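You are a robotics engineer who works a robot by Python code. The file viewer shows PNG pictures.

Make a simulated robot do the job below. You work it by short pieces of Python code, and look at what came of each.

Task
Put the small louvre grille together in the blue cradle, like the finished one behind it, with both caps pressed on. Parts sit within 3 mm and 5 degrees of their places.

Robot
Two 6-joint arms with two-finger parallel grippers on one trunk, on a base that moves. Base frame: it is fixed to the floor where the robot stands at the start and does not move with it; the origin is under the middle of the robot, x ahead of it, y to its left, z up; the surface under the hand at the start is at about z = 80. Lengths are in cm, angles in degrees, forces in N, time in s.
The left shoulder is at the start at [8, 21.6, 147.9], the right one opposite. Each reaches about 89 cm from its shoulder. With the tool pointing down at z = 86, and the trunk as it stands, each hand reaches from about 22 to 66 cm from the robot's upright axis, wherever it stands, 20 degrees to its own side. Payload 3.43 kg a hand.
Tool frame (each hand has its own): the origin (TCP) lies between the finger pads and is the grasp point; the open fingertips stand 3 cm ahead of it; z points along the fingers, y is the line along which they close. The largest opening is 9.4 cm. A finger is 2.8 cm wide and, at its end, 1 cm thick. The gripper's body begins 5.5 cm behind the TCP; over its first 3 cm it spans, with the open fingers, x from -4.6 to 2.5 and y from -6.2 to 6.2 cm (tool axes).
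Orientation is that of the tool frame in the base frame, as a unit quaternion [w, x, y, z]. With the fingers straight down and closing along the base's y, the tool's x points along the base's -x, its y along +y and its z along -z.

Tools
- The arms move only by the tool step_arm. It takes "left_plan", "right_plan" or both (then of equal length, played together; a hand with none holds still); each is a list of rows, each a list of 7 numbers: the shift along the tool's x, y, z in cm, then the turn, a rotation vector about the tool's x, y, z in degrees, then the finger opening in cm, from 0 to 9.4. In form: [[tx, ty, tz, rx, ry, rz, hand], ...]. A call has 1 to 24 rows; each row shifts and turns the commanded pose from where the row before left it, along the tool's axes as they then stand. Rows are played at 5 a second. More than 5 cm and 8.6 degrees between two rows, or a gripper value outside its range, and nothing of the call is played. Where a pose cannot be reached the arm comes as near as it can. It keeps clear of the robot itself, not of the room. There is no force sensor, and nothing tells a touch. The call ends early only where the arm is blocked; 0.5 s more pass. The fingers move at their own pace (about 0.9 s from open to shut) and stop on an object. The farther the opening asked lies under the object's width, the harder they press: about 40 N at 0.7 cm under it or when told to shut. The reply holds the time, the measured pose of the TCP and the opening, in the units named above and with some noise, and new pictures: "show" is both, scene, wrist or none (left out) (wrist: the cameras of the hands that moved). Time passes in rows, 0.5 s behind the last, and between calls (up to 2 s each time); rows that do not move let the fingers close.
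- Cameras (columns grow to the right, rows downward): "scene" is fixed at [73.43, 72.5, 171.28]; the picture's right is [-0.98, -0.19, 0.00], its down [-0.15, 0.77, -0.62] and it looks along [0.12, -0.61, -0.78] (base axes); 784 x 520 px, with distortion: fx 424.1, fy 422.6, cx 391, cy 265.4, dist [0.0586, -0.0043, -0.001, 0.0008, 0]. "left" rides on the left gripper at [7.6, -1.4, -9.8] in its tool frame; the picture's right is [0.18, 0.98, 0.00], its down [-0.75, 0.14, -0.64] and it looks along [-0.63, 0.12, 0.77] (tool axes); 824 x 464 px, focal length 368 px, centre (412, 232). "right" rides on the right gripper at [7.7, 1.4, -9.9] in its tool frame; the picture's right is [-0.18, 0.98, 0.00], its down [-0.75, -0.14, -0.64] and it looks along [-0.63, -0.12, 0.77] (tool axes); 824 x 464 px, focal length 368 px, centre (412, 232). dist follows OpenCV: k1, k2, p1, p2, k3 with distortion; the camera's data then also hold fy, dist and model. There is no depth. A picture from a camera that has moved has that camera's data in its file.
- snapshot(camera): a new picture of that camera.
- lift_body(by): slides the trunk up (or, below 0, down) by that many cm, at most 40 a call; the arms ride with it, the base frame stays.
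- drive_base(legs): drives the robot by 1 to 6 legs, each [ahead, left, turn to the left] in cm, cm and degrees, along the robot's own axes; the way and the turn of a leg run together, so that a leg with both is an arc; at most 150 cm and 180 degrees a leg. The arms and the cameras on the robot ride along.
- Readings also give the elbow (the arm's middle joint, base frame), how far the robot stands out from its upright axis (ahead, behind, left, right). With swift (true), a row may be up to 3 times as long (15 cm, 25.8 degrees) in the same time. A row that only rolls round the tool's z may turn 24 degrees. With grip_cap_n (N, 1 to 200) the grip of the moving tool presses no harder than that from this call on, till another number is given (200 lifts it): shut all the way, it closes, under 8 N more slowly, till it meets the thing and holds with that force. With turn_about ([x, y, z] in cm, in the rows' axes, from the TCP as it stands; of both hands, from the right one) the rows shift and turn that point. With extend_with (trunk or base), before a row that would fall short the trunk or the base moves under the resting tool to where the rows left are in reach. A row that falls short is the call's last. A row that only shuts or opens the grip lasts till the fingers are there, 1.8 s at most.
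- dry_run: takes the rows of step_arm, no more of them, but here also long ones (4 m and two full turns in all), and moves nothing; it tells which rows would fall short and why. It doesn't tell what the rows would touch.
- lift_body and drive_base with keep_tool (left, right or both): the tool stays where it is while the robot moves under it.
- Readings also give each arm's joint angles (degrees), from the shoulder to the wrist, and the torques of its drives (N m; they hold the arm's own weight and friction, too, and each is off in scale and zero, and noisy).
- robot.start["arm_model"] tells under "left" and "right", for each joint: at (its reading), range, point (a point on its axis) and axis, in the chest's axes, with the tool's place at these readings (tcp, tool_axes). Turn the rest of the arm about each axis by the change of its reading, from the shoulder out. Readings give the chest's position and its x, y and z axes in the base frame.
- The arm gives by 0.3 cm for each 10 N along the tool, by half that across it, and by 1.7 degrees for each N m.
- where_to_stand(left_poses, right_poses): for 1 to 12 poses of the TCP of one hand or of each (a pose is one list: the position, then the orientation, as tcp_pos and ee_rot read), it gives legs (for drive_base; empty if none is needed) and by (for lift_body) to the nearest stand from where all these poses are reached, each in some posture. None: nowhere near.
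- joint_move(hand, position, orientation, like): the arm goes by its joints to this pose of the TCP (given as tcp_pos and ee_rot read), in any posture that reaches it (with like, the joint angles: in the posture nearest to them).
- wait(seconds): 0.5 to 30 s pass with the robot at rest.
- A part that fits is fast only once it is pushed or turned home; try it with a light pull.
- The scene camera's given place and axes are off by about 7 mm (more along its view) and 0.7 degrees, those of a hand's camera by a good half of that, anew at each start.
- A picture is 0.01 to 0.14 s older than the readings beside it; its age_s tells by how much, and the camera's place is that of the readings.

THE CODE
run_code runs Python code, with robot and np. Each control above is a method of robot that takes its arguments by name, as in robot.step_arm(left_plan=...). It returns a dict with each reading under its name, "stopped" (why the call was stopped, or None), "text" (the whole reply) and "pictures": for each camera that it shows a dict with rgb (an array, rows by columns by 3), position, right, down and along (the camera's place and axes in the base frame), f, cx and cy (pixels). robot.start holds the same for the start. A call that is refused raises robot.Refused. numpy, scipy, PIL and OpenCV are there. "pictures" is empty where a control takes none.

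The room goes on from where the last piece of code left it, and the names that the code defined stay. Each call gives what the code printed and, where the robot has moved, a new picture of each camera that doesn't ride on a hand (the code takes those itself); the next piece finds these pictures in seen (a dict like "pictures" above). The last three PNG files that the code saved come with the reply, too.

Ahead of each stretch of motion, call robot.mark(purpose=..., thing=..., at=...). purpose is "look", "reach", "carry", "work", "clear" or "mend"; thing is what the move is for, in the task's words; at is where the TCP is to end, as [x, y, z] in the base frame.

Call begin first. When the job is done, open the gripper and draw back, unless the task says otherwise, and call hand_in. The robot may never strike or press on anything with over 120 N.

Request:
begin()

```text
The code runs in /workdir/runs/start0.
t: 0.0
left_tcp_pos: [62.24, 23.19, 106.01]
left_ee_rot: [0.001, 0.0, 1.0, 0.001]
left_grip_width: 9.42
left_joint angles: [1.7, 33.4, 0.0, 75.7, 0.0, -109.1, -1.7]
left_joint torques: [-0.28, 16.66, 0.16, 7.67, -0.01, 0.09, -0.08]
left_elbow: [30.82, 22.17, 119.78]
right_tcp_pos: [57.45, -29.56, 105.99]
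right_ee_rot: [0.0, 0.0, 1.0, 0.0]
right_grip_width: 9.4
right_joint angles: [9.1, 26.4, 0.0, 87.4, 0.0, -113.8, -9.1]
right_joint torques: [1.69, 14.26, -0.45, 3.88, 0.13, -0.03, -0.27]
right_elbow: [27.27, -24.55, 117.16]
trunk travel left (down, up): [-81.1, 2.9]
robot x, y, heading: [0.07, -0.22, -0.2]
stands out: [66.9, 33.2, 30.7, 35.7]
chest position: [-0.01, -0.04, 147.82]
chest axes: [[1.0, 0.0, -0.0003], [0.0, 1.0, 0.0], [0.0003, 0.0, 1.0]]
at 0 s; pictures: scene
```

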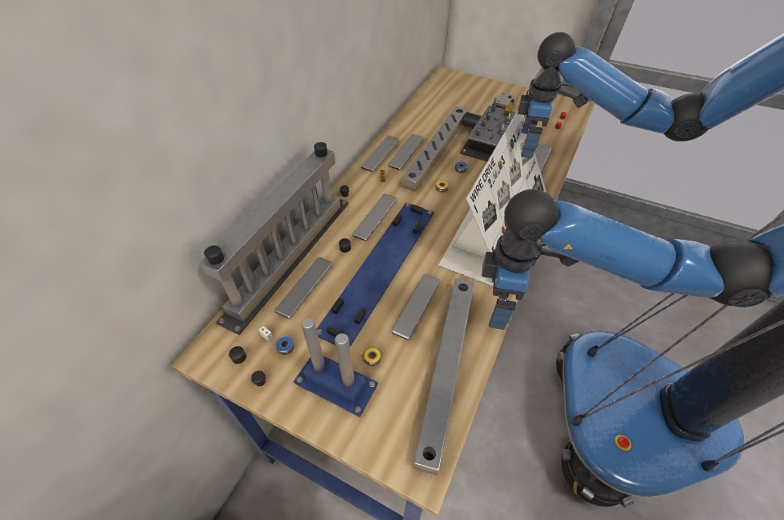

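```python
from PIL import Image
import json
print(robot.start.keys())
pics={}
for c in ['scene','left','right']:
    r=robot.snapshot(camera=c)
    p=r['pictures'][c]
    pics[c]=p
    print(c,{k:v for k,v in p.items() if k!='rgb'})
im=Image.fromarray(pics['scene']['rgb']); im.crop((160,40,600,520)).resize((1320,1440),Image.LANCZOS).save('scene0.png')
Image.fromarray(pics['left']['rgb']).resize((1648,928),Image.LANCZOS).save('left0.png')
Image.fromarray(pics['right']['rgb']).resize((1648,928),Image.LANCZOS).save('right0.png')
print(robot.start['arm_model'])
```

```text
dict_keys(['stopped', 'text', 't', 'left_tcp_pos', 'left_ee_rot', 'left_grip_width', 'left_joint angles', 'left_joint torques', 'left_elbow', 'right_tcp_pos', 'right_ee_rot', 'right_grip_width', 'right_joint angles', 'right_joint torques', 'right_elbow', 'trunk travel left (down, up)', 'robot x, y, heading', 'stands out', 'chest position', 'chest axes', 'pictures', 'arm_model'])
scene {'position': array([ 73.43,  72.5 , 171.28]), 'right': array([-0.9826, -0.1858,  0.    ]), 'down': array([-0.1452,  0.7678, -0.624 ]), 'along': array([ 0.1159, -0.6131, -0.7814]), 'f': 424.1, 'cx': 391.0, 'cy': 265.4, 'fy': 422.6, 'dist': array([ 0.0586, -0.0043, -0.001 ,  0.0008,  0.    ]), 'model': 'radial', 'age_s': 0.139}
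left {'position': array([ 54.63,  21.71, 115.82]), 'right': array([-0.1843,  0.9829,  0.0012]), 'down': array([0.7545, 0.1407, 0.6411]), 'along': array([ 0.6299,  0.1191, -0.7675]), 'f': 367.8, 'cx': 412.0, 'cy': 232.0, 'age_s': 0.123}
right {'position': array([ 49.67, -28.11, 116.07]), 'right': array([ 1.834e-01,  9.830e-01, -7.000e-04]), 'down': array([ 0.7539, -0.1402,  0.6419]), 'along': array([ 0.6309, -0.1182, -0.7668]), 'f': 367.8, 'cx': 412.0, 'cy': 232.0, 'age_s': 0.124}
{'left': {'at': [1.7, 33.35, 0.0, 75.72, -0.01, -109.07, -1.72], 'range': [[-107.0, 107.0], [-66.0, 124.0], [0.0, 0.0], [2.0, 147.0], [-164.0, 164.0], [-115.0, 115.0], [-172.0, 172.0]], 'point': [[7.95, 21.57, 10.21], [7.96, 21.56, 0.02], [13.93, 21.74, -9.06], [30.97, 22.25, -28.21], [41.78, 22.57, -28.38], [62.18, 23.17, -21.32], [62.18, 23.17, -28.32]], 'axis': [[-0.0003, 0.0, 1.0], [0.0296, -0.9996, 0.0], [0.0, 0.0, 0.0], [0.0296, -0.9996, 0.0], [-0.9446, -0.028, -0.3271], [0.0297, -0.9996, -0.0001], [-0.0004, -0.0001, 1.0]], 'slides': [False, False, False, False, False, False, False], 'tcp': [62.19, 23.17, -41.82], 'tool_axes': [[-1.0, 0.0004, -0.0004], [0.0004, 1.0, 0.0001], [0.0004, 0.0001, -1.0]]}, 'right': {'at': [9.1, 26.44, 0.0, 87.39, 0.0, -113.84, -9.09], 'range': [[-107.0, 107.0], [-66.0, 124.0], [0.0, 0.0], [2.0, 147.0], [-164.0, 164.0], [-115.0, 115.0], [-172.0, 172.0]], 'point': [[7.95, -21.56, 10.21], [7.96, -21.56, 0.02], [12.74, -22.33, -9.71], [27.18, -24.64, -30.77], [37.83, -26.34, -30.05], [57.33, -29.47, -21.32], [57.33, -29.47, -28.32]], 'axis': [[0.0003, 0.0, -1.0], [-0.1581, -0.9874, 0.0], [0.0, 0.0, 0.0], [-0.1581, -0.9874, 0.0], [0.9031, -0.1446, 0.4044], [-0.1581, -0.9874, 0.0], [0.0003, -0.0001, -1.0]], 'slides': [False, False, False, False, False, False, False],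 'tcp': [57.34, -29.47, -41.82], 'tool_axes': [[-1.0, 0.0001, -0.0003], [0.0001, 1.0, -0.0001], [0.0003, -0.0001, -1.0]]}}
at 0 s; pictures: scene0.png, left0.png, right0.png
```

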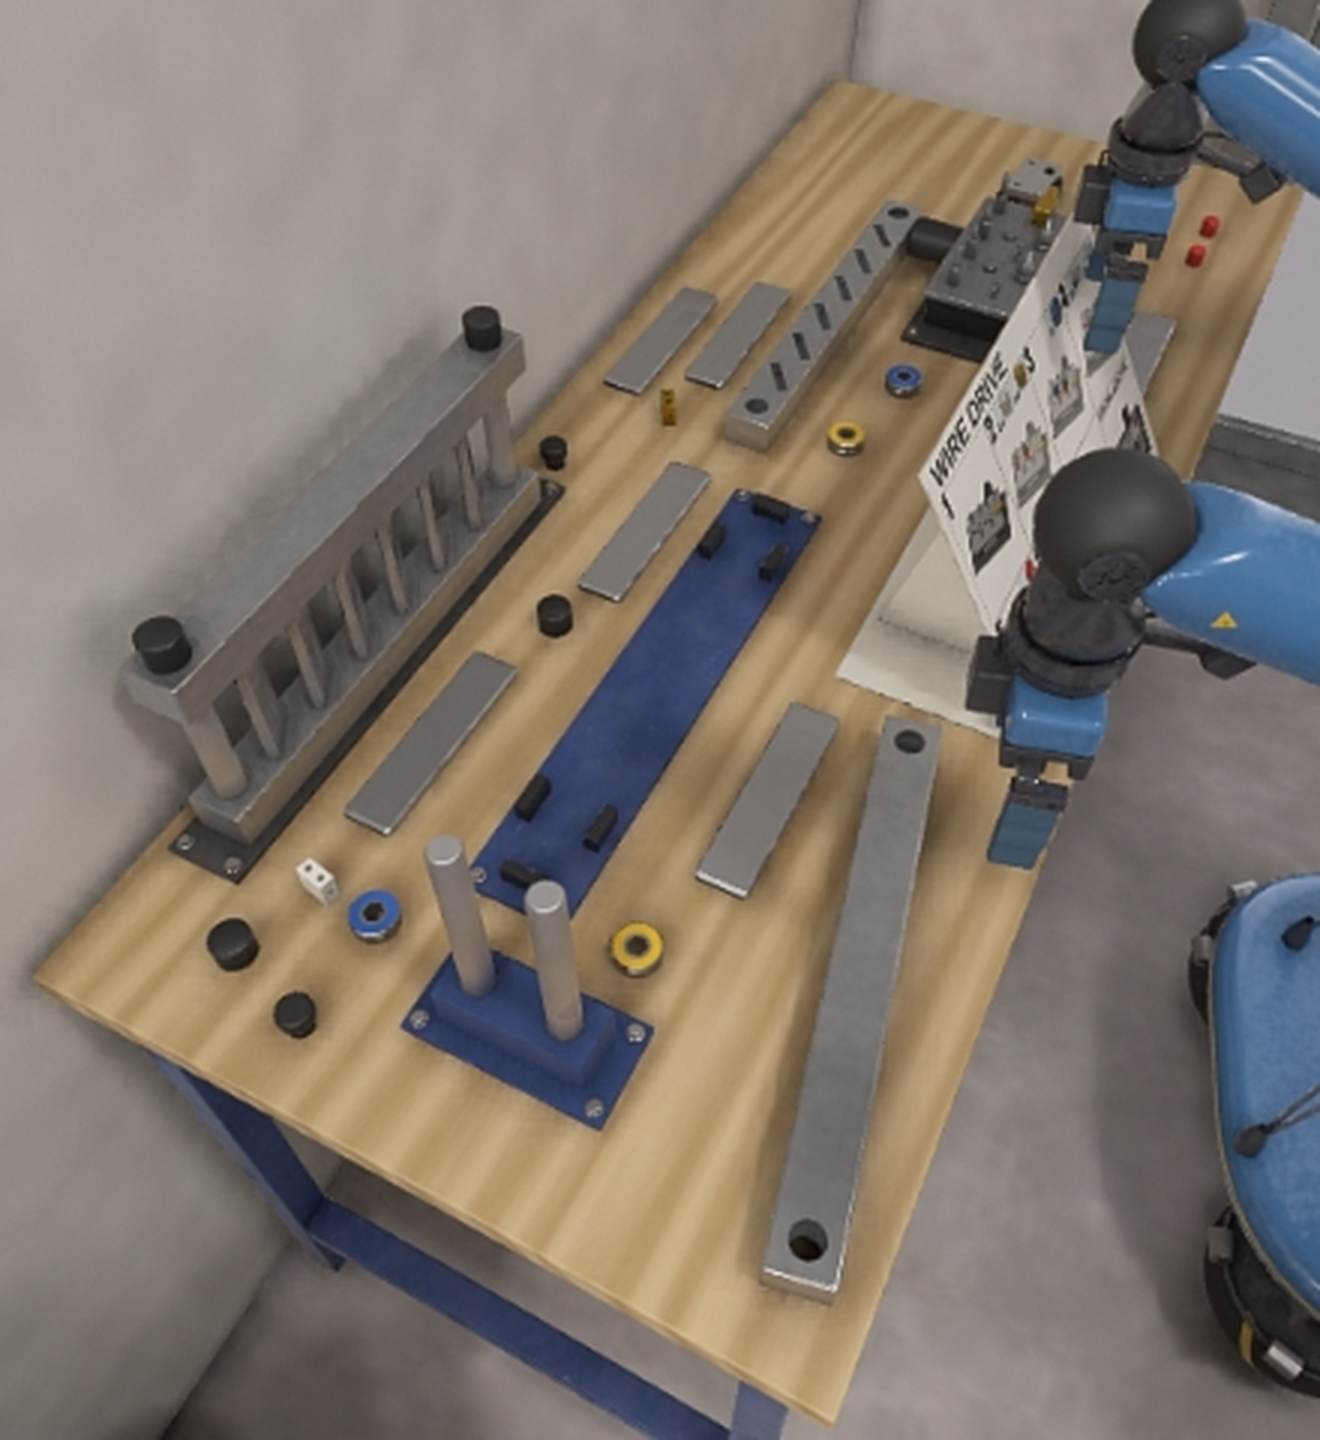

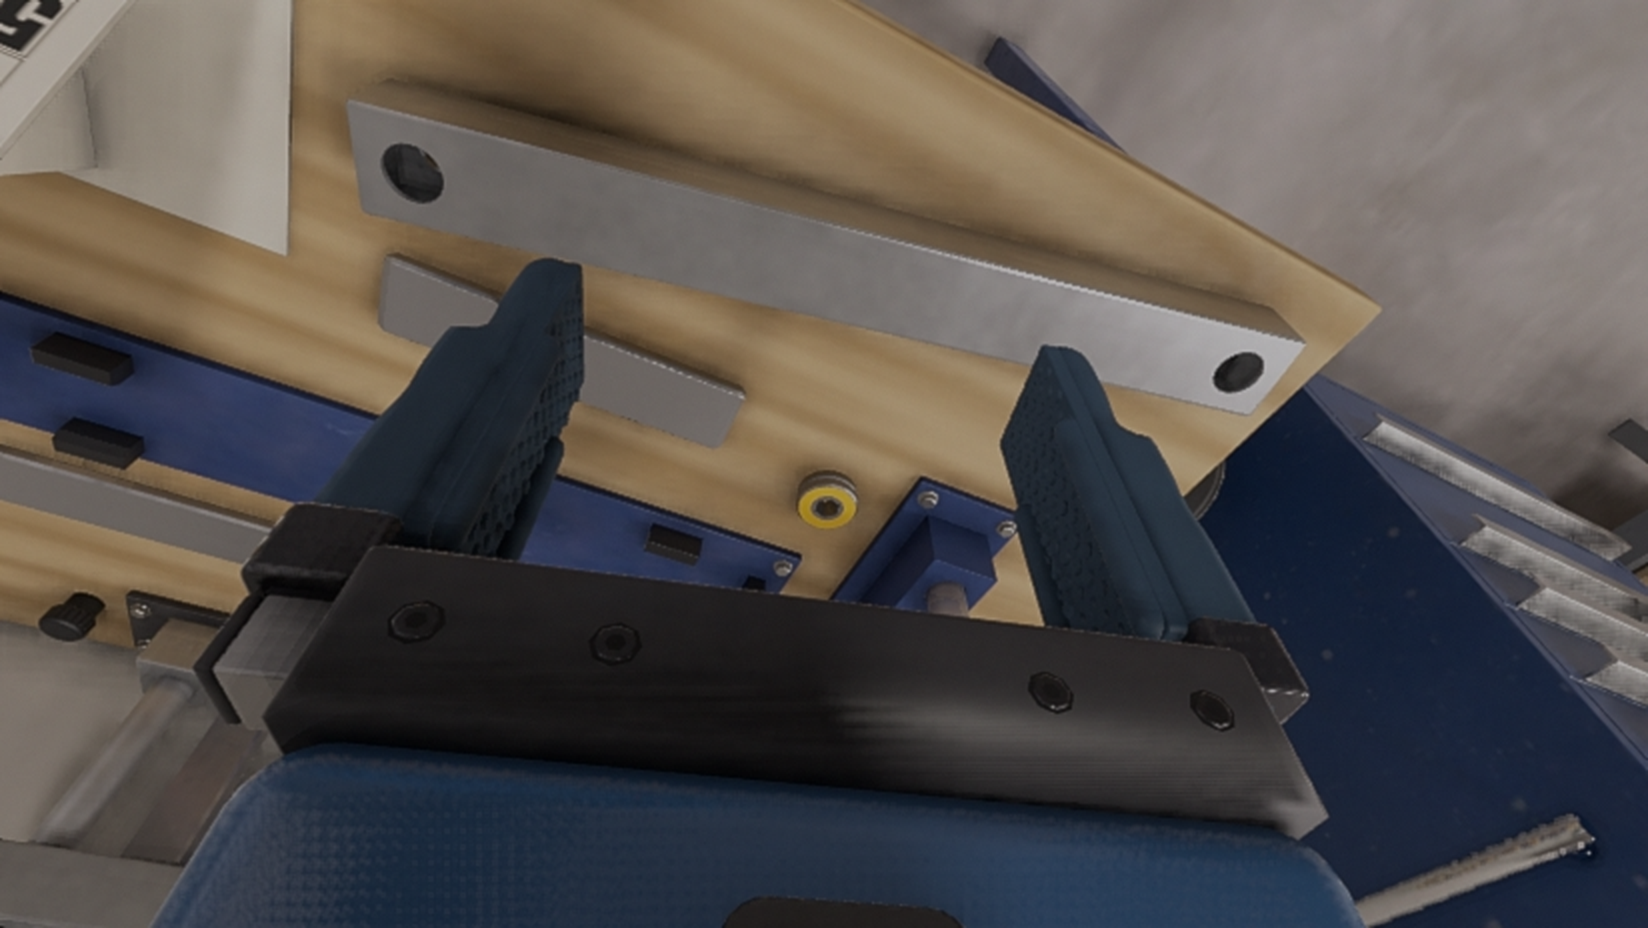

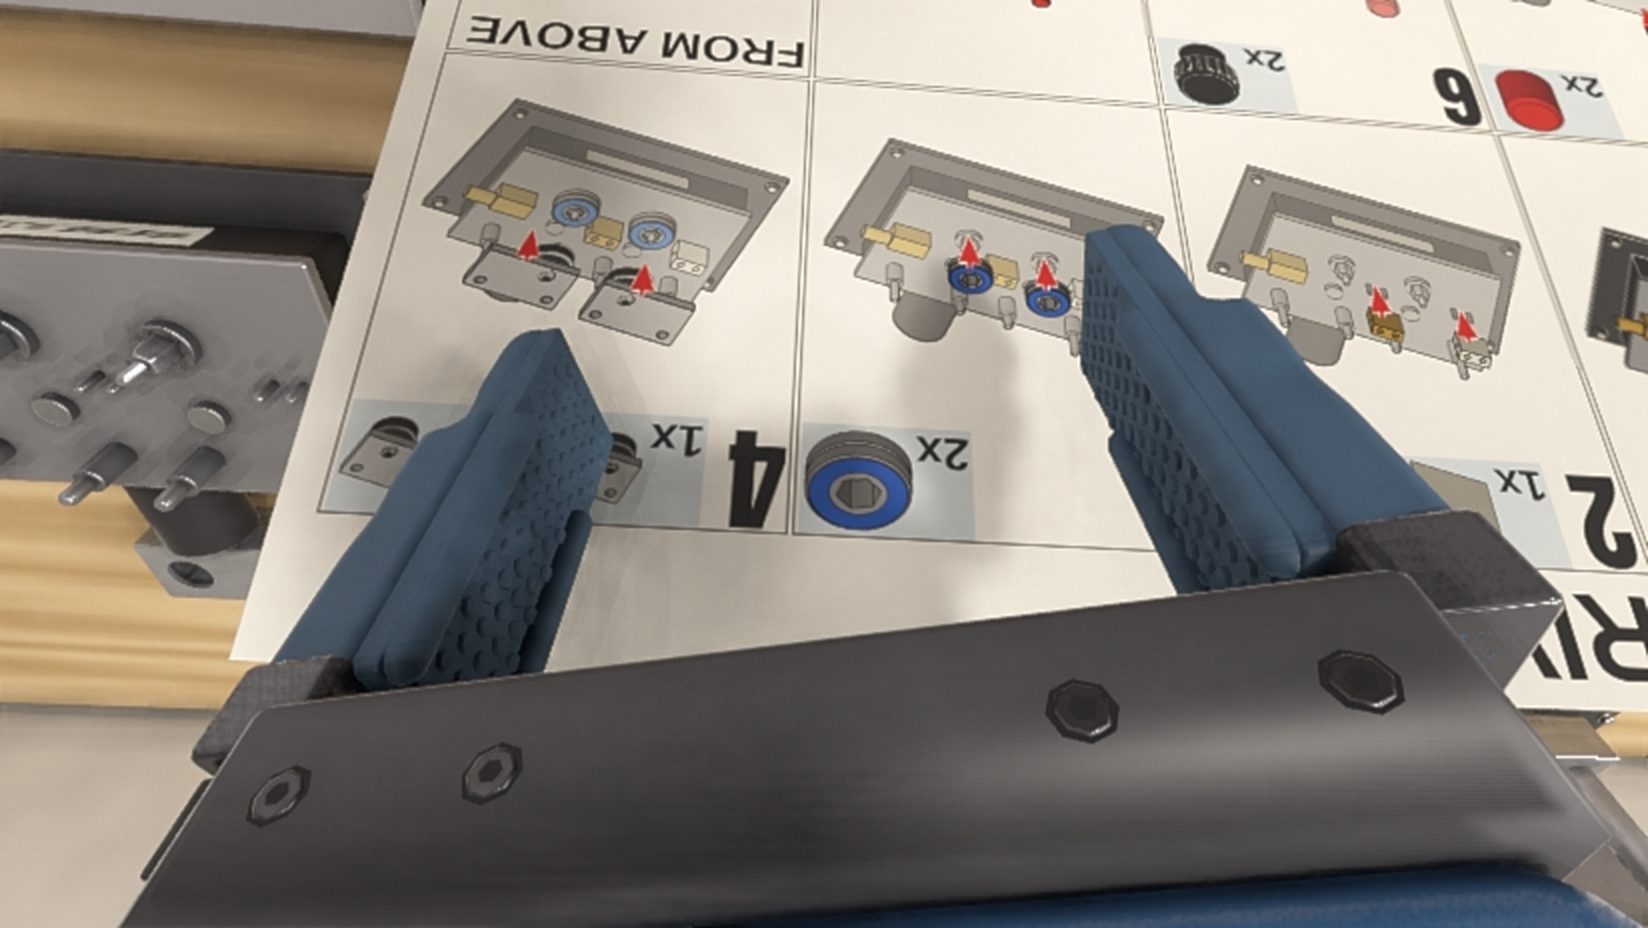

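```python
import cv2
from scipy.spatial.transform import Rotation as Rot
def camR(p): 
    R=np.array([p['right'],p['down'],p['along']],float)
    u,s,vt=np.linalg.svd(R); return u@vt
def proj(p,X):
    X=np.atleast_2d(np.array(X,float)); R=camR(p)
    c=(X-p['position'])@R.T
    x=c[:,0]/c[:,2]; y=c[:,1]/c[:,2]
    if 'dist' in p:
        k1,k2,p1,p2,k3=p['dist']; r2=x*x+y*y
        rad=1+k1*r2+k2*r2**2+k3*r2**3
        xd=x*rad+2*p1*x*y+p2*(r2+2*x*x); yd=y*rad+p1*(r2+2*y*y)+2*p2*x*y
        x,y=xd,yd
    return np.stack([p['f']*x+p['cx'],p.get('fy',p['f'])*y+p['cy']],1)
def ray(p,uv):
    u,v=uv
    x=(u-p['cx'])/p['f']; y=(v-p['cy'])/p.get('fy',p['f'])
    if 'dist' in p:
        k1,k2,p1,p2,k3=p['dist']; x0,y0=x,y
        for i in range(20):
            r2=x*x+y*y; rad=1+k1*r2+k2*r2**2+k3*r2**3
            x=(x0-(2*p1*x*y+p2*(r2+2*x*x)))/rad; y=(y0-(p1*(r2+2*y*y)+2*p2*x*y))/rad
    d=camR(p).T@np.array([x,y,1.]); return d/np.linalg.norm(d)
def onz(p,uv,z):
    d=ray(p,uv); t=(z-p['position'][2])/d[2]; return p['position']+t*d
def topdown(p,z,x0,x1,y0,y1,s=10,grid=5,rgb=None):
    # picture up = +x, picture left = +y
    W=int((y1-y0)*s); H=int((x1-x0)*s)
    ys=y1-(np.arange(W)+.5)/s; xs=x1-(np.arange(H)+.5)/s
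    Y,X=np.meshgrid(ys,xs)
    P=np.stack([X.ravel(),Y.ravel(),np.full(X.size,z)],1)
    uv=proj(p,P); 
    behind=((P-p['position'])@camR(p)[2])<=0.1
    uv[behind]=-100
    uv=uv.reshape(H,W,2).astype(np.float32)
    out=cv2.remap(p['rgb'] if rgb is None else rgb,uv[...,0]-0.0,uv[...,1]-0.0,cv2.INTER_CUBIC)
    if grid:
        o=out.copy()
        for x in np.arange(np.ceil(x0/grid)*grid,x1,grid):
            r=int((x1-x)*s); cv2.line(o,(0,r),(W,r),(0,255,255),1); cv2.putText(out,'%g'%x,(2,r-2),0,0.45,(255,0,0),1); cv2.putText(o,'%g'%x,(2,r-2),0,0.45,(255,0,0),1)
        for y in np.arange(np.ceil(y0/grid)*grid,y1,grid):
            c=int((y1-y)*s); cv2.line(o,(c,0),(c,H),(0,255,255),1); cv2.putText(out,'%g'%y,(c+2,12),0,0.45,(255,0,0),1); cv2.putText(o,'%g'%y,(c+2,12),0,0.45,(255,0,0),1)
        out=cv2.addWeighted(out,0.7,o,0.3,0)
    return out
def save(a,n): Image.fromarray(a).save(n)
# average several scene pictures
def avg(cam,n=6):
    acc=[]
    for i in range(n):
        p=robot.snapshot(camera=cam)['pictures'][cam]; acc.append(p['rgb'].astype(float))
    p=dict(p); p['rgb']=np.clip(np.mean(acc,0)+.5,0,255).astype(np.uint8); return p
S0=avg('scene',10)
save(topdown(S0,80,45,115,-75,60,s=13),'td.png')
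def crop(p,u0,v0,u1,v1,k=6,name='crop.png',ticks=10):
    a=cv2.resize(p['rgb'][v0:v1,u0:u1],None,fx=k,fy=k,interpolation=cv2.INTER_CUBIC)
    a=a.copy()
    if ticks:
        for u in range((u0//ticks+1)*ticks,u1,ticks):
            c=int((u-u0+.5)*k); cv2.line(a,(c,0),(c,8),(255,0,0),1); cv2.putText(a,str(u),(c-12,20),0,0.4,(255,0,0),1)
        for v in range((v0//ticks+1)*ticks,v1,ticks):
            c=int((v-v0+.5)*k); cv2.line(a,(0,c),(8,c),(255,0,0),1); cv2.putText(a,str(v),(10,c+4),0,0.4,(255,0,0),1)
    if name: save(a,name)
    return a
crop(S0,180,130,370,345,6,'c1.png');
crop(S0,340,70,590,220,6,'c2.png');
```

```text
at 0 s; pictures: td.png, c1.png, c2.png
```

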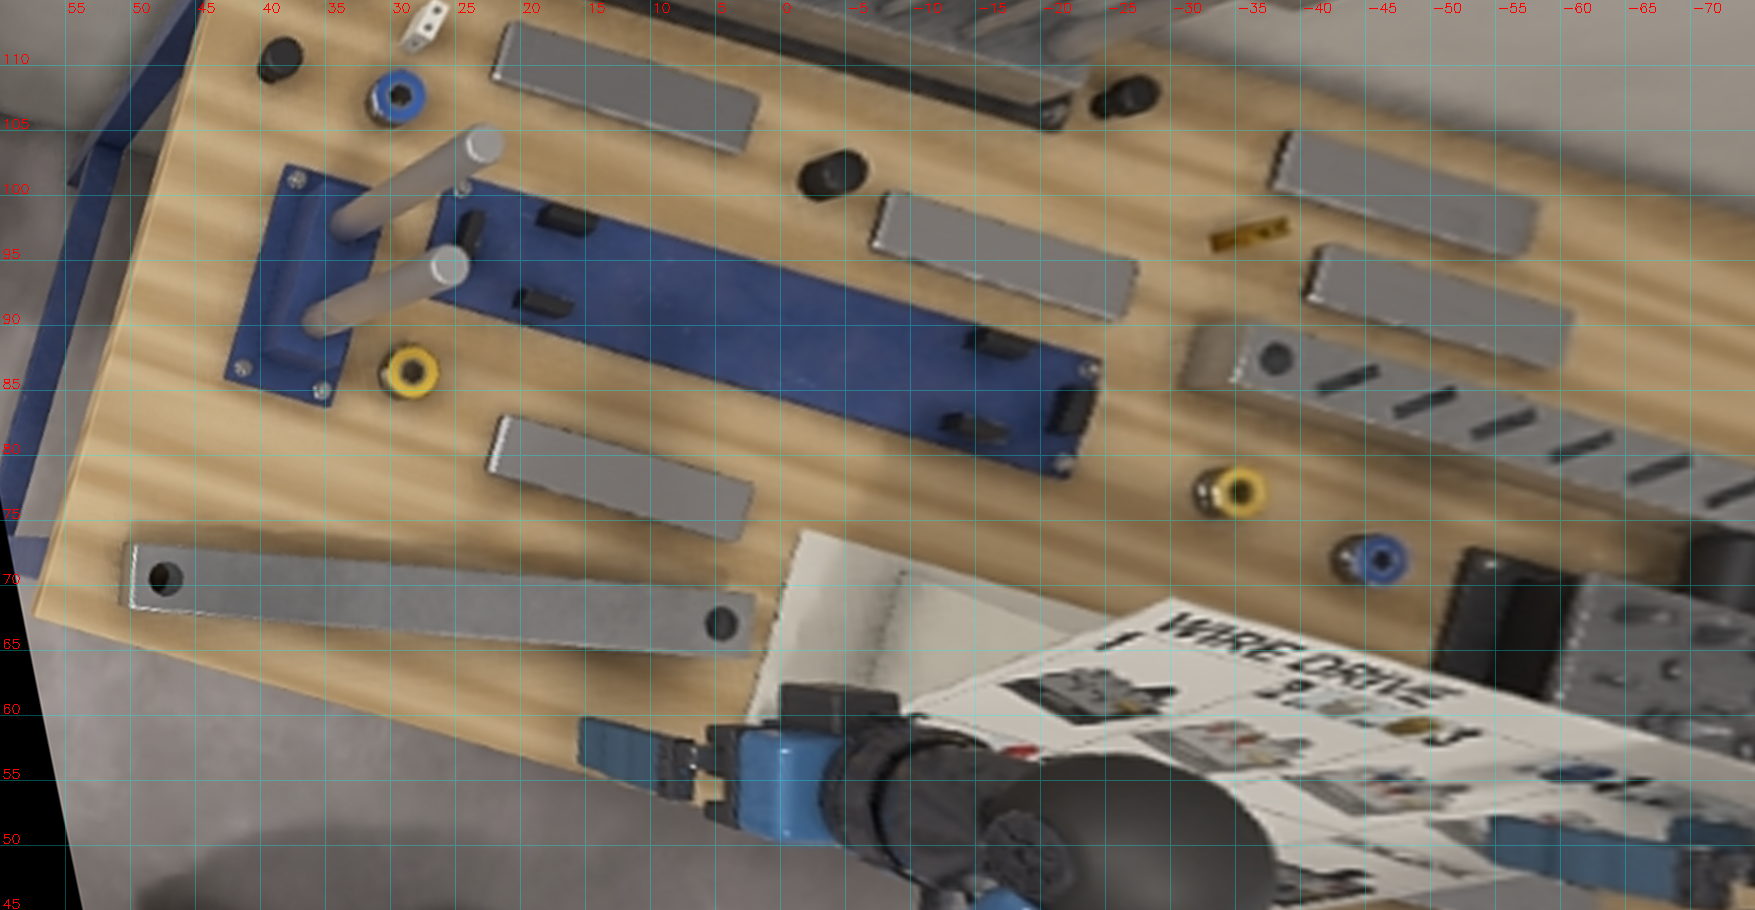

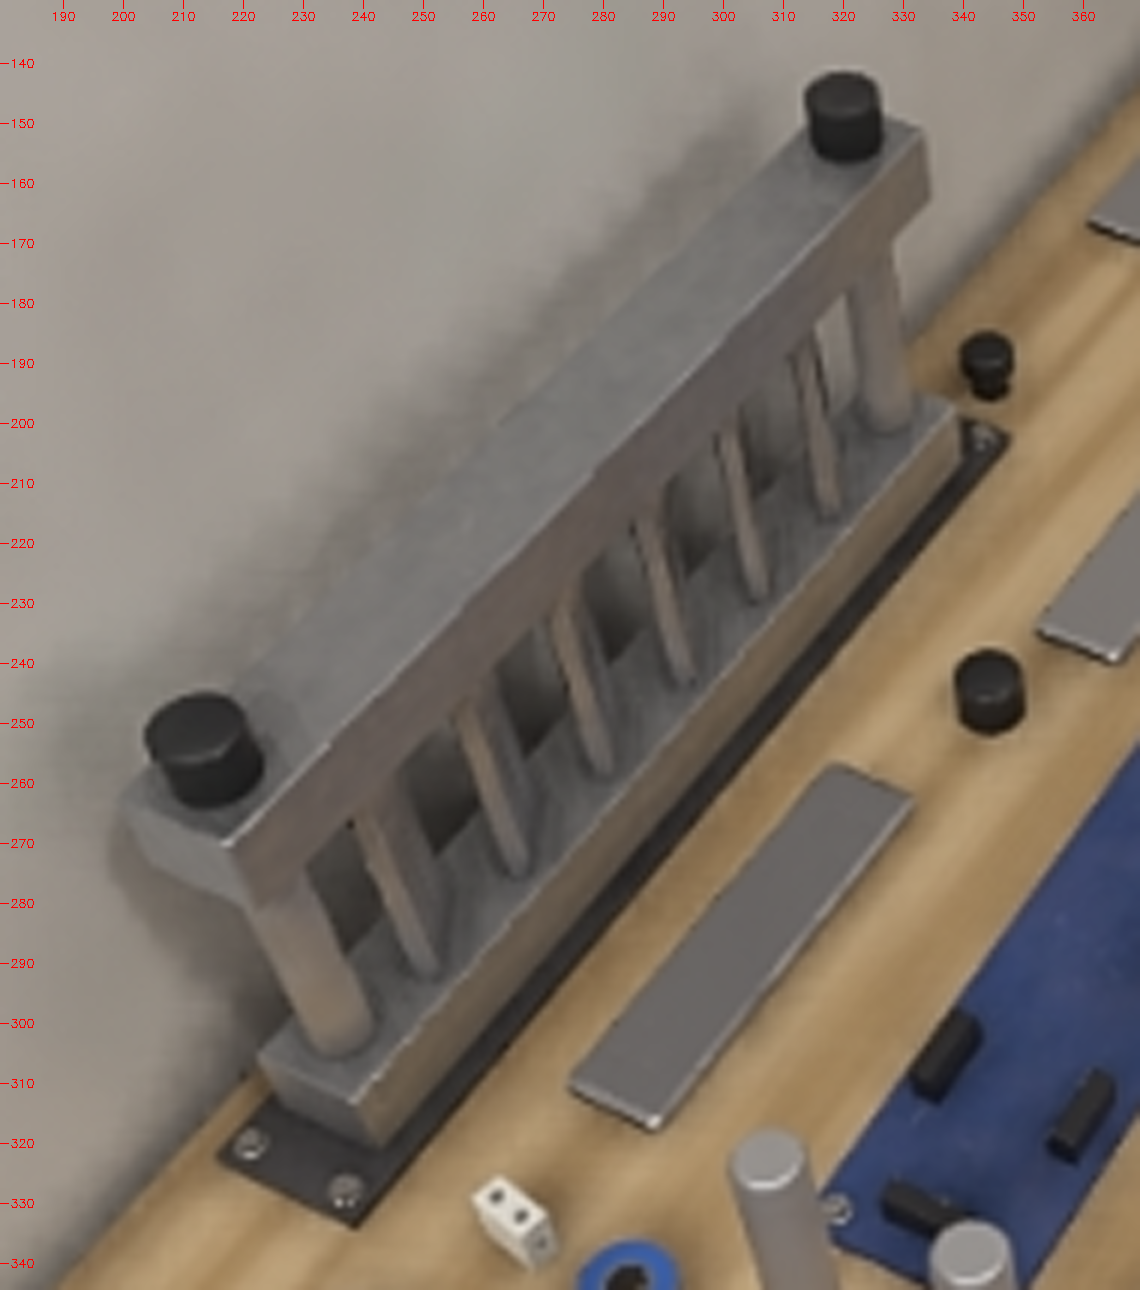

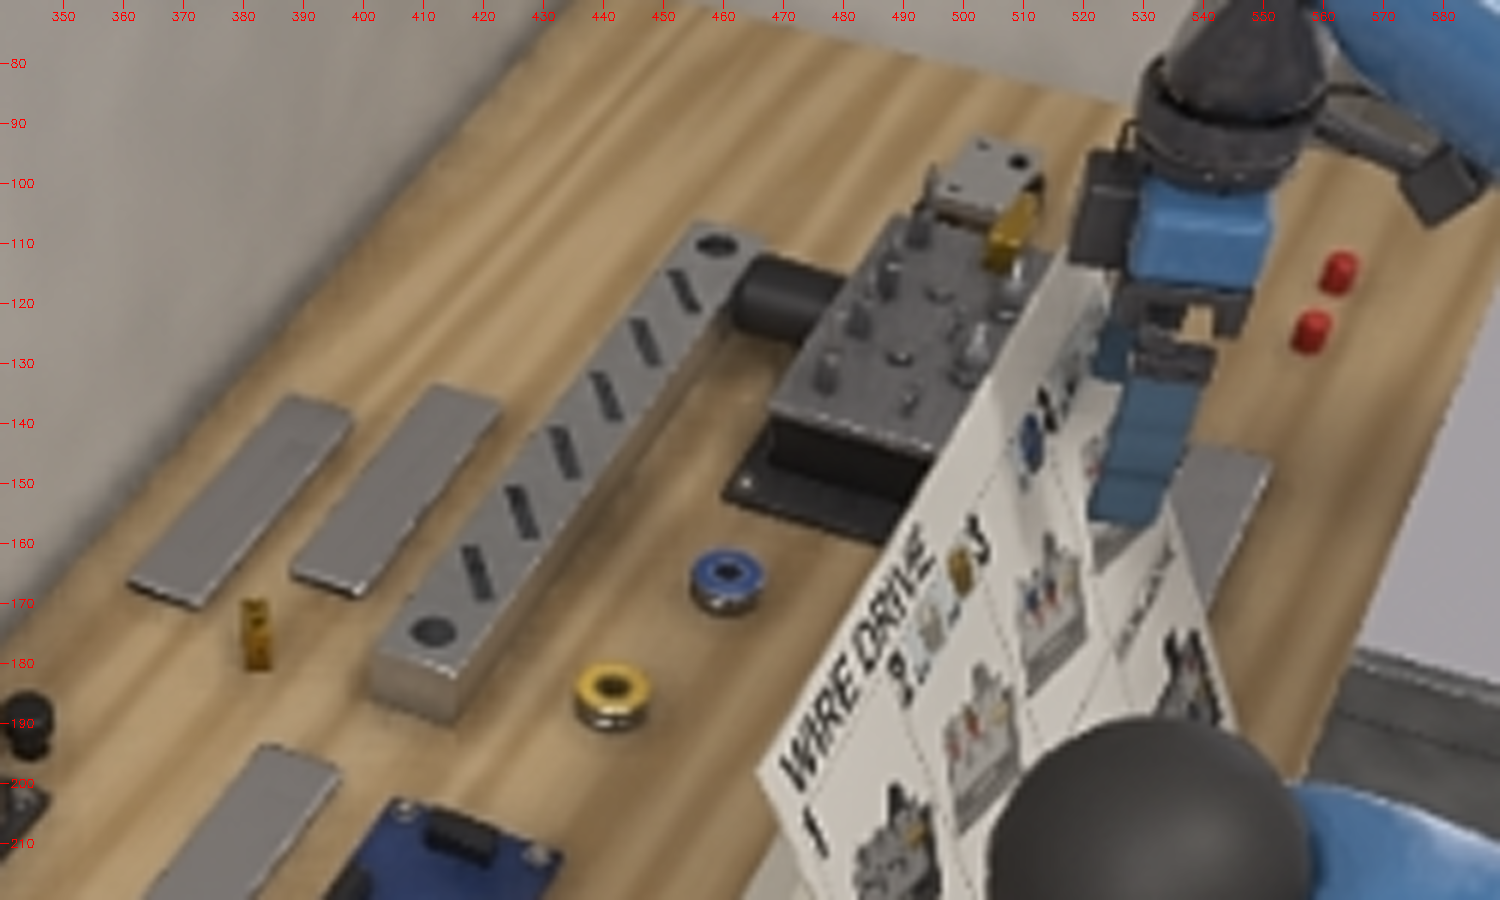

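```python
import time
L0=avg('left',6); R0=avg('right',6)
save(topdown(S0,80,20,135,-135,65,s=8,grid=10),'td.png')
crop(S0,520,220,784,520,4,'c1.png');
crop(S0,200,270,500,490,5,'c2.png');
print(robot.start['text'])
print([m for m in dir(robot) if not m.startswith('_')])
```

```text
t: 0.0
left_tcp_pos: [62.24, 23.19, 106.01]
left_ee_rot: [0.001, 0.0, 1.0, 0.001]
left_grip_width: 9.42
left_joint angles: [1.7, 33.4, 0.0, 75.7, 0.0, -109.1, -1.7]
left_joint torques: [-0.28, 16.66, 0.16, 7.67, -0.01, 0.09, -0.08]
left_elbow: [30.82, 22.17, 119.78]
right_tcp_pos: [57.45, -29.56, 105.99]
right_ee_rot: [0.0, 0.0, 1.0, 0.0]
right_grip_width: 9.4
right_joint angles: [9.1, 26.4, 0.0, 87.4, 0.0, -113.8, -9.1]
right_joint torques: [1.69, 14.26, -0.45, 3.88, 0.13, -0.03, -0.27]
right_elbow: [27.27, -24.55, 117.16]
trunk travel left (down, up): [-81.1, 2.9]
robot x, y, heading: [0.07, -0.22, -0.2]
stands out: [66.9, 33.2, 30.7, 35.7]
chest position: [-0.01, -0.04, 147.82]
chest axes: [[1.0, 0.0, -0.0003], [0.0, 1.0, 0.0], [0.0003, 0.0, 1.0]]
['Refused', 'start']
at 0 s; pictures: td.png, c1.png, c2.png
```

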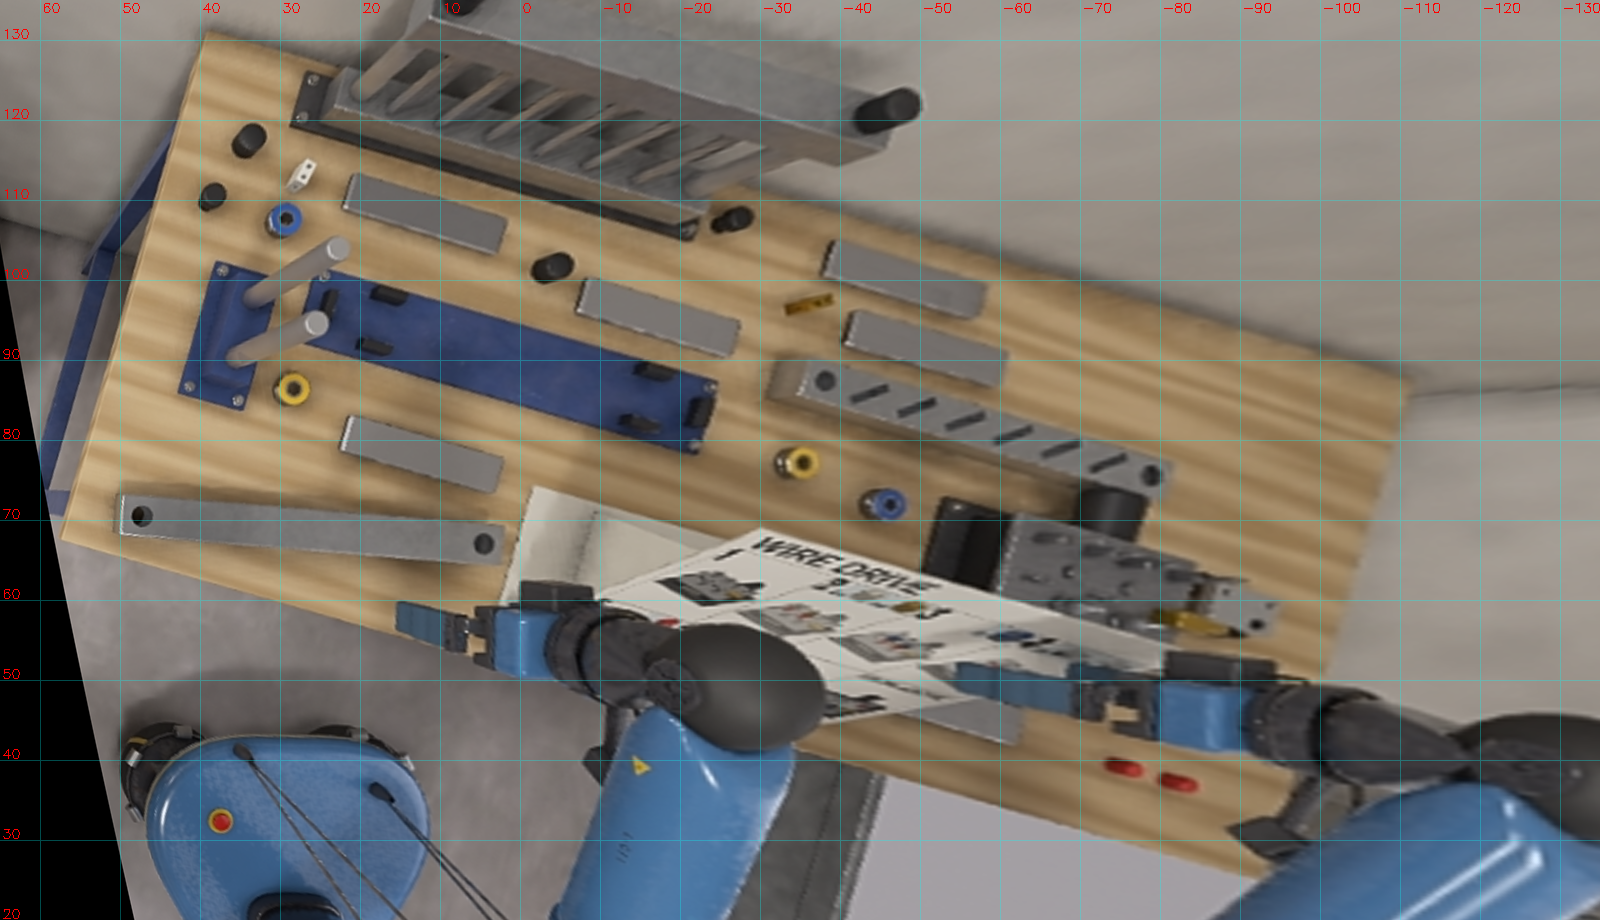

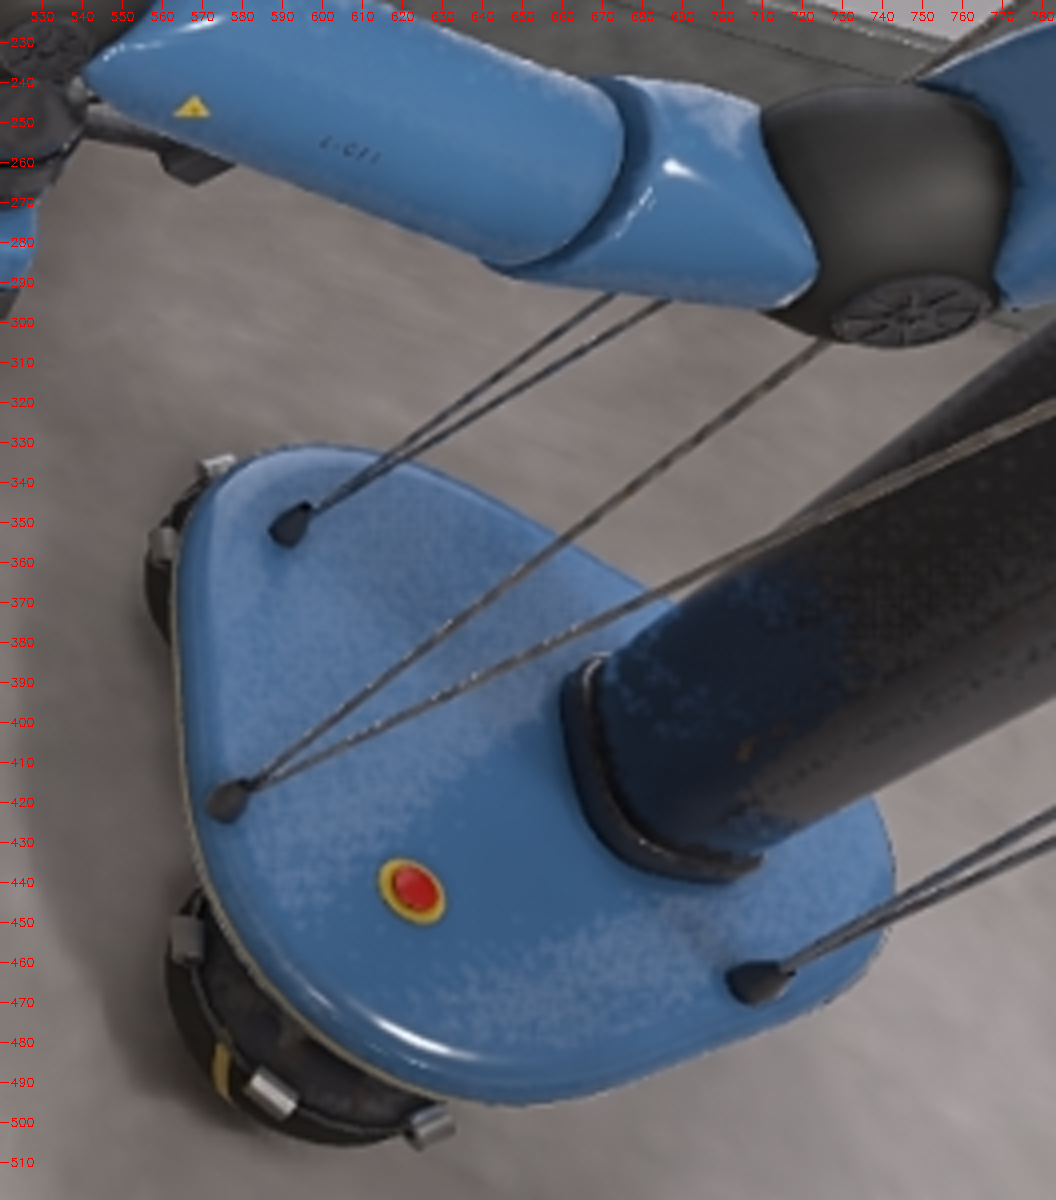

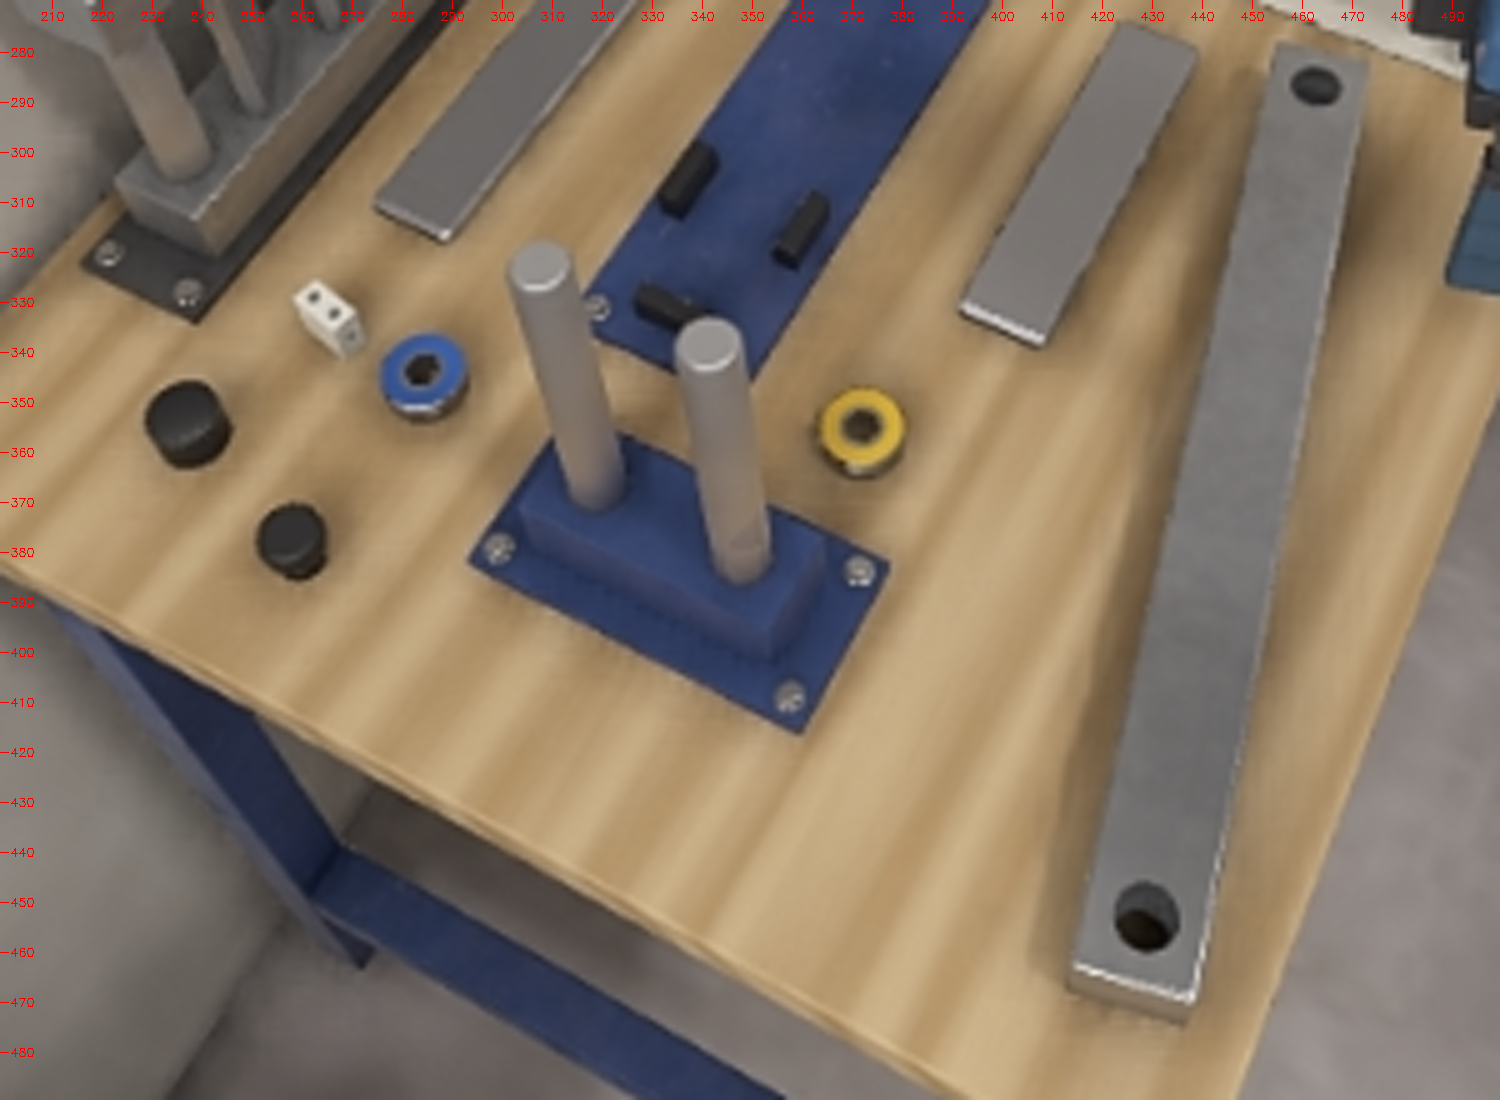

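```python
np.set_printoptions(precision=2,suppress=True,linewidth=160)
def height(p,uv,xy):
    d=ray(p,uv); o=p['position']; t=((np.array(xy[:2])-o[:2])@d[:2])/(d[:2]@d[:2]); q=o+t*d
    return q[2], np.linalg.norm(q[:2]-xy[:2])
def tri(obs):
    A=np.zeros((3,3)); b=np.zeros(3)
    for p,uv in obs:
        d=ray(p,uv); M=np.eye(3)-np.outer(d,d); A+=M; b+=M@p['position']
    X=np.linalg.solve(A,b)
    return X,[float(np.linalg.norm(np.cross(X-p['position'],ray(p,uv)))) for p,uv in obs]
c1=lambda x,y:(180+x/6-.5,130+y/6-.5)
c3=lambda x,y:(200+x/5-.5,270+y/5-.5)
c2=lambda x,y:(340+x/6-.5,70+y/6-.5)
l2=lambda x,y:(x/2-.25,y/2-.25)
b=onz(S0,c1(383,1148),80.4); print('model corner',b)
for n,uv in dict(brtop=c1(355,1102),trbot=c1(248,903),trtop=c1(228,847)).items(): print(n,height(S0,uv,b))
pb=onz(S0,c1(337,1030),83.6); print('post',pb, height(S0,c1(196,730),pb), height(S0,c1(212,770),pb))
print('post2',onz(S0,c1(885,415),83.6))
# stereo
for n,a,bb in [('toprail holeR',c3(1316,86),l2(413,173)),('toprail holeL',c3(1147,917),l2(1238,372)),('yellow',c3(862,425),l2(827,507)),
   ('standscrew1',c3(859,572),l2(928,498)),('standscrew2',c3(790,697),l2(1007,528)),('tablecorner',(160+833/3-.5,40+1420/3-.5),l2(1381,309)),
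   ('slat corner',c3(1043,338),l2(744,392)),('sign corner',(160+838/3-.5,40+678/3-.5),l2(287,254)),('rail corner',c3(1194,996),l2(1305,342))]:
    print(n,*tri([(S0,a),(L0,bb)]))
print('sign top right', *tri([(S0,c2(1082,222)),(R0,l2(230,660))]))
for n,uv in dict(p1=(c3(595,492),c3(541,267)),p2=(c3(741,563),c3(708,345))).items():
    q=onz(S0,uv[0],83.5); print(n,q,height(S0,uv[1],q))
cc=lambda x,y:(520+x/4-.5,220+y/4-.5)
for z in (20,25,30):
    print(z,[onz(S0,cc(*q),z)[:2] for q in [(290,525),(228,802),(758,982),(178,700),(410,890)]])
print([onz(S0,cc(*q),5)[:2] for q in [(150,580),(170,960)]])
print('leg',onz(S0,c3(360,965),0))
```

```text
model corner [119.44  25.23  80.4 ]
brtop (np.float64(84.05681753325692), np.float64(0.13000978710798494))
trbot (np.float64(97.47007323716036), np.float64(0.1888494857858438))
trtop (np.float64(100.54920840652117), np.float64(0.08987556536700793))
post [121.91  21.93  83.6 ] (np.float64(102.31218760273008), np.float64(0.42740125724650185)) (np.float64(100.18091705213), np.float64(0.29114179262635936))
post2 [110.22 -18.11  83.6 ]
toprail holeR [67.53  7.4  84.7 ] [0.5009855307429062, 0.50098553074291]
toprail holeL [71.04 47.63 82.52] [0.5840562387976682, 0.5840562387976723]
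yellow [86.53 28.21 80.78] [0.38696700036413684, 0.3869670003641409]
standscrew1 [85.32 34.81 79.82] [0.45345586957687023, 0.4534558695768814]
standscrew2 [87.05 40.89 79.8 ] [0.43601011659374206, 0.4360101165937285]
tablecorner [67.99 56.69 78.14] [0.502659022814113, 0.5026590228140962]
slat corner [78.96 21.85 80.26] [0.351994031550044, 0.35199403155007064]
sign corner [74.11 -0.75 81.63] [0.4290222593053014, 0.42902225930530336]
rail corner [68.85 50.13 82.39] [0.5043492660442888, 0.5043492660442702]
sign top right [ 58.81 -40.4  107.22] [0.9672801872787924, 0.967280187278818]
p1 [96.8  35.21 83.5 ] (np.float64(102.44934016027196), np.float64(0.4967209572126501))
p2 [89.64 37.22 83.5 ] (np.float64(102.64826601155517), np.float64(0.3118196163024385))
20 [array([ 11.37, -18.85]), array([19.55,  9.82]), array([-19.98,  15.99]), array([23.07,  1.28]), array([ 5.54, 14.31])]
25 [array([ 13.42, -15.83]), array([21.33, 11.89]), array([-16.89,  17.86]), array([24.74,  3.63]), array([ 7.79, 16.23])]
30 [array([ 15.47, -12.81]), array([23.11, 13.97]), array([-13.8 ,  19.73]), array([26.4 ,  5.99]), array([10.03, 18.15])]
[array([ 19.99, -18.5 ]), array([20.61, 19.2 ])]
leg [125.08  39.06   0.  ]
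at 0 s; pictures: none, as the robot has not moved
```

```python
def q2R(q): return Rot.from_quat([q[1],q[2],q[3],q[0]]).as_matrix()
def R2q(R):
    q=Rot.from_matrix(R).as_quat(); return [float(q[3]),float(q[0]),float(q[1]),float(q[2])]
r=robot.snapshot(camera='left'); print(r.keys()); print(r['text'])
def rd(n=1,cam='left'):
    return [robot.snapshot(camera=cam) for i in range(n)]
rs=rd(12)
for k in ['left_tcp_pos','left_ee_rot','left_joint angles','left_joint torques','robot x, y, heading','chest position']:
    if k in rs[0]:
        a=np.array([x[k] for x in rs]); print(k,np.round(a.mean(0),4).tolist(),np.round(a.std(0),4).tolist())
a=np.array([x['pictures']['left']['position'] for x in rs]); print(a.mean(0),a.std(0))
a=np.array([x['pictures']['left']['along'] for x in rs]); print(a.mean(0).tolist(),a.std(0).tolist())
A=crop(L0,190,110,330,300,5,None); B=crop(L0,480,150,620,340,5,None); save(np.hstack([A,B]),'c1.png')
A=crop(R0,160,150,320,350,5,None); B=crop(R0,520,100,680,300,5,None); save(np.hstack([A,B]),'c2.png')
for P,h in ((L0,'left'),(R0,'right')):
    T=np.array(robot.start[h+'_tcp_pos']); R=q2R(robot.start[h+'_ee_rot'])
    print(h,[proj(P,T+R@np.array(v))[0].round(1).tolist() for v in [(1.4,-4.7,3),(-1.4,-4.7,3),(1.4,4.7,3),(-1.4,4.7,3)]])
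```

```text
dict_keys(['stopped', 'text', 'taken', 'pictures'])
taken
[ 54.63  21.71 115.82] [0. 0. 0.]
[0.6299, 0.1191, -0.7675] [0.0, 0.0, 0.0]
left [[293.2, 122.5], [294.5, 186.6], [537.0, 164.7], [511.7, 220.0]]
right [[290.9, 164.2], [315.2, 218.4], [529.7, 123.3], [528.4, 186.0]]
at 0 s; pictures: c1.png, c2.png
```

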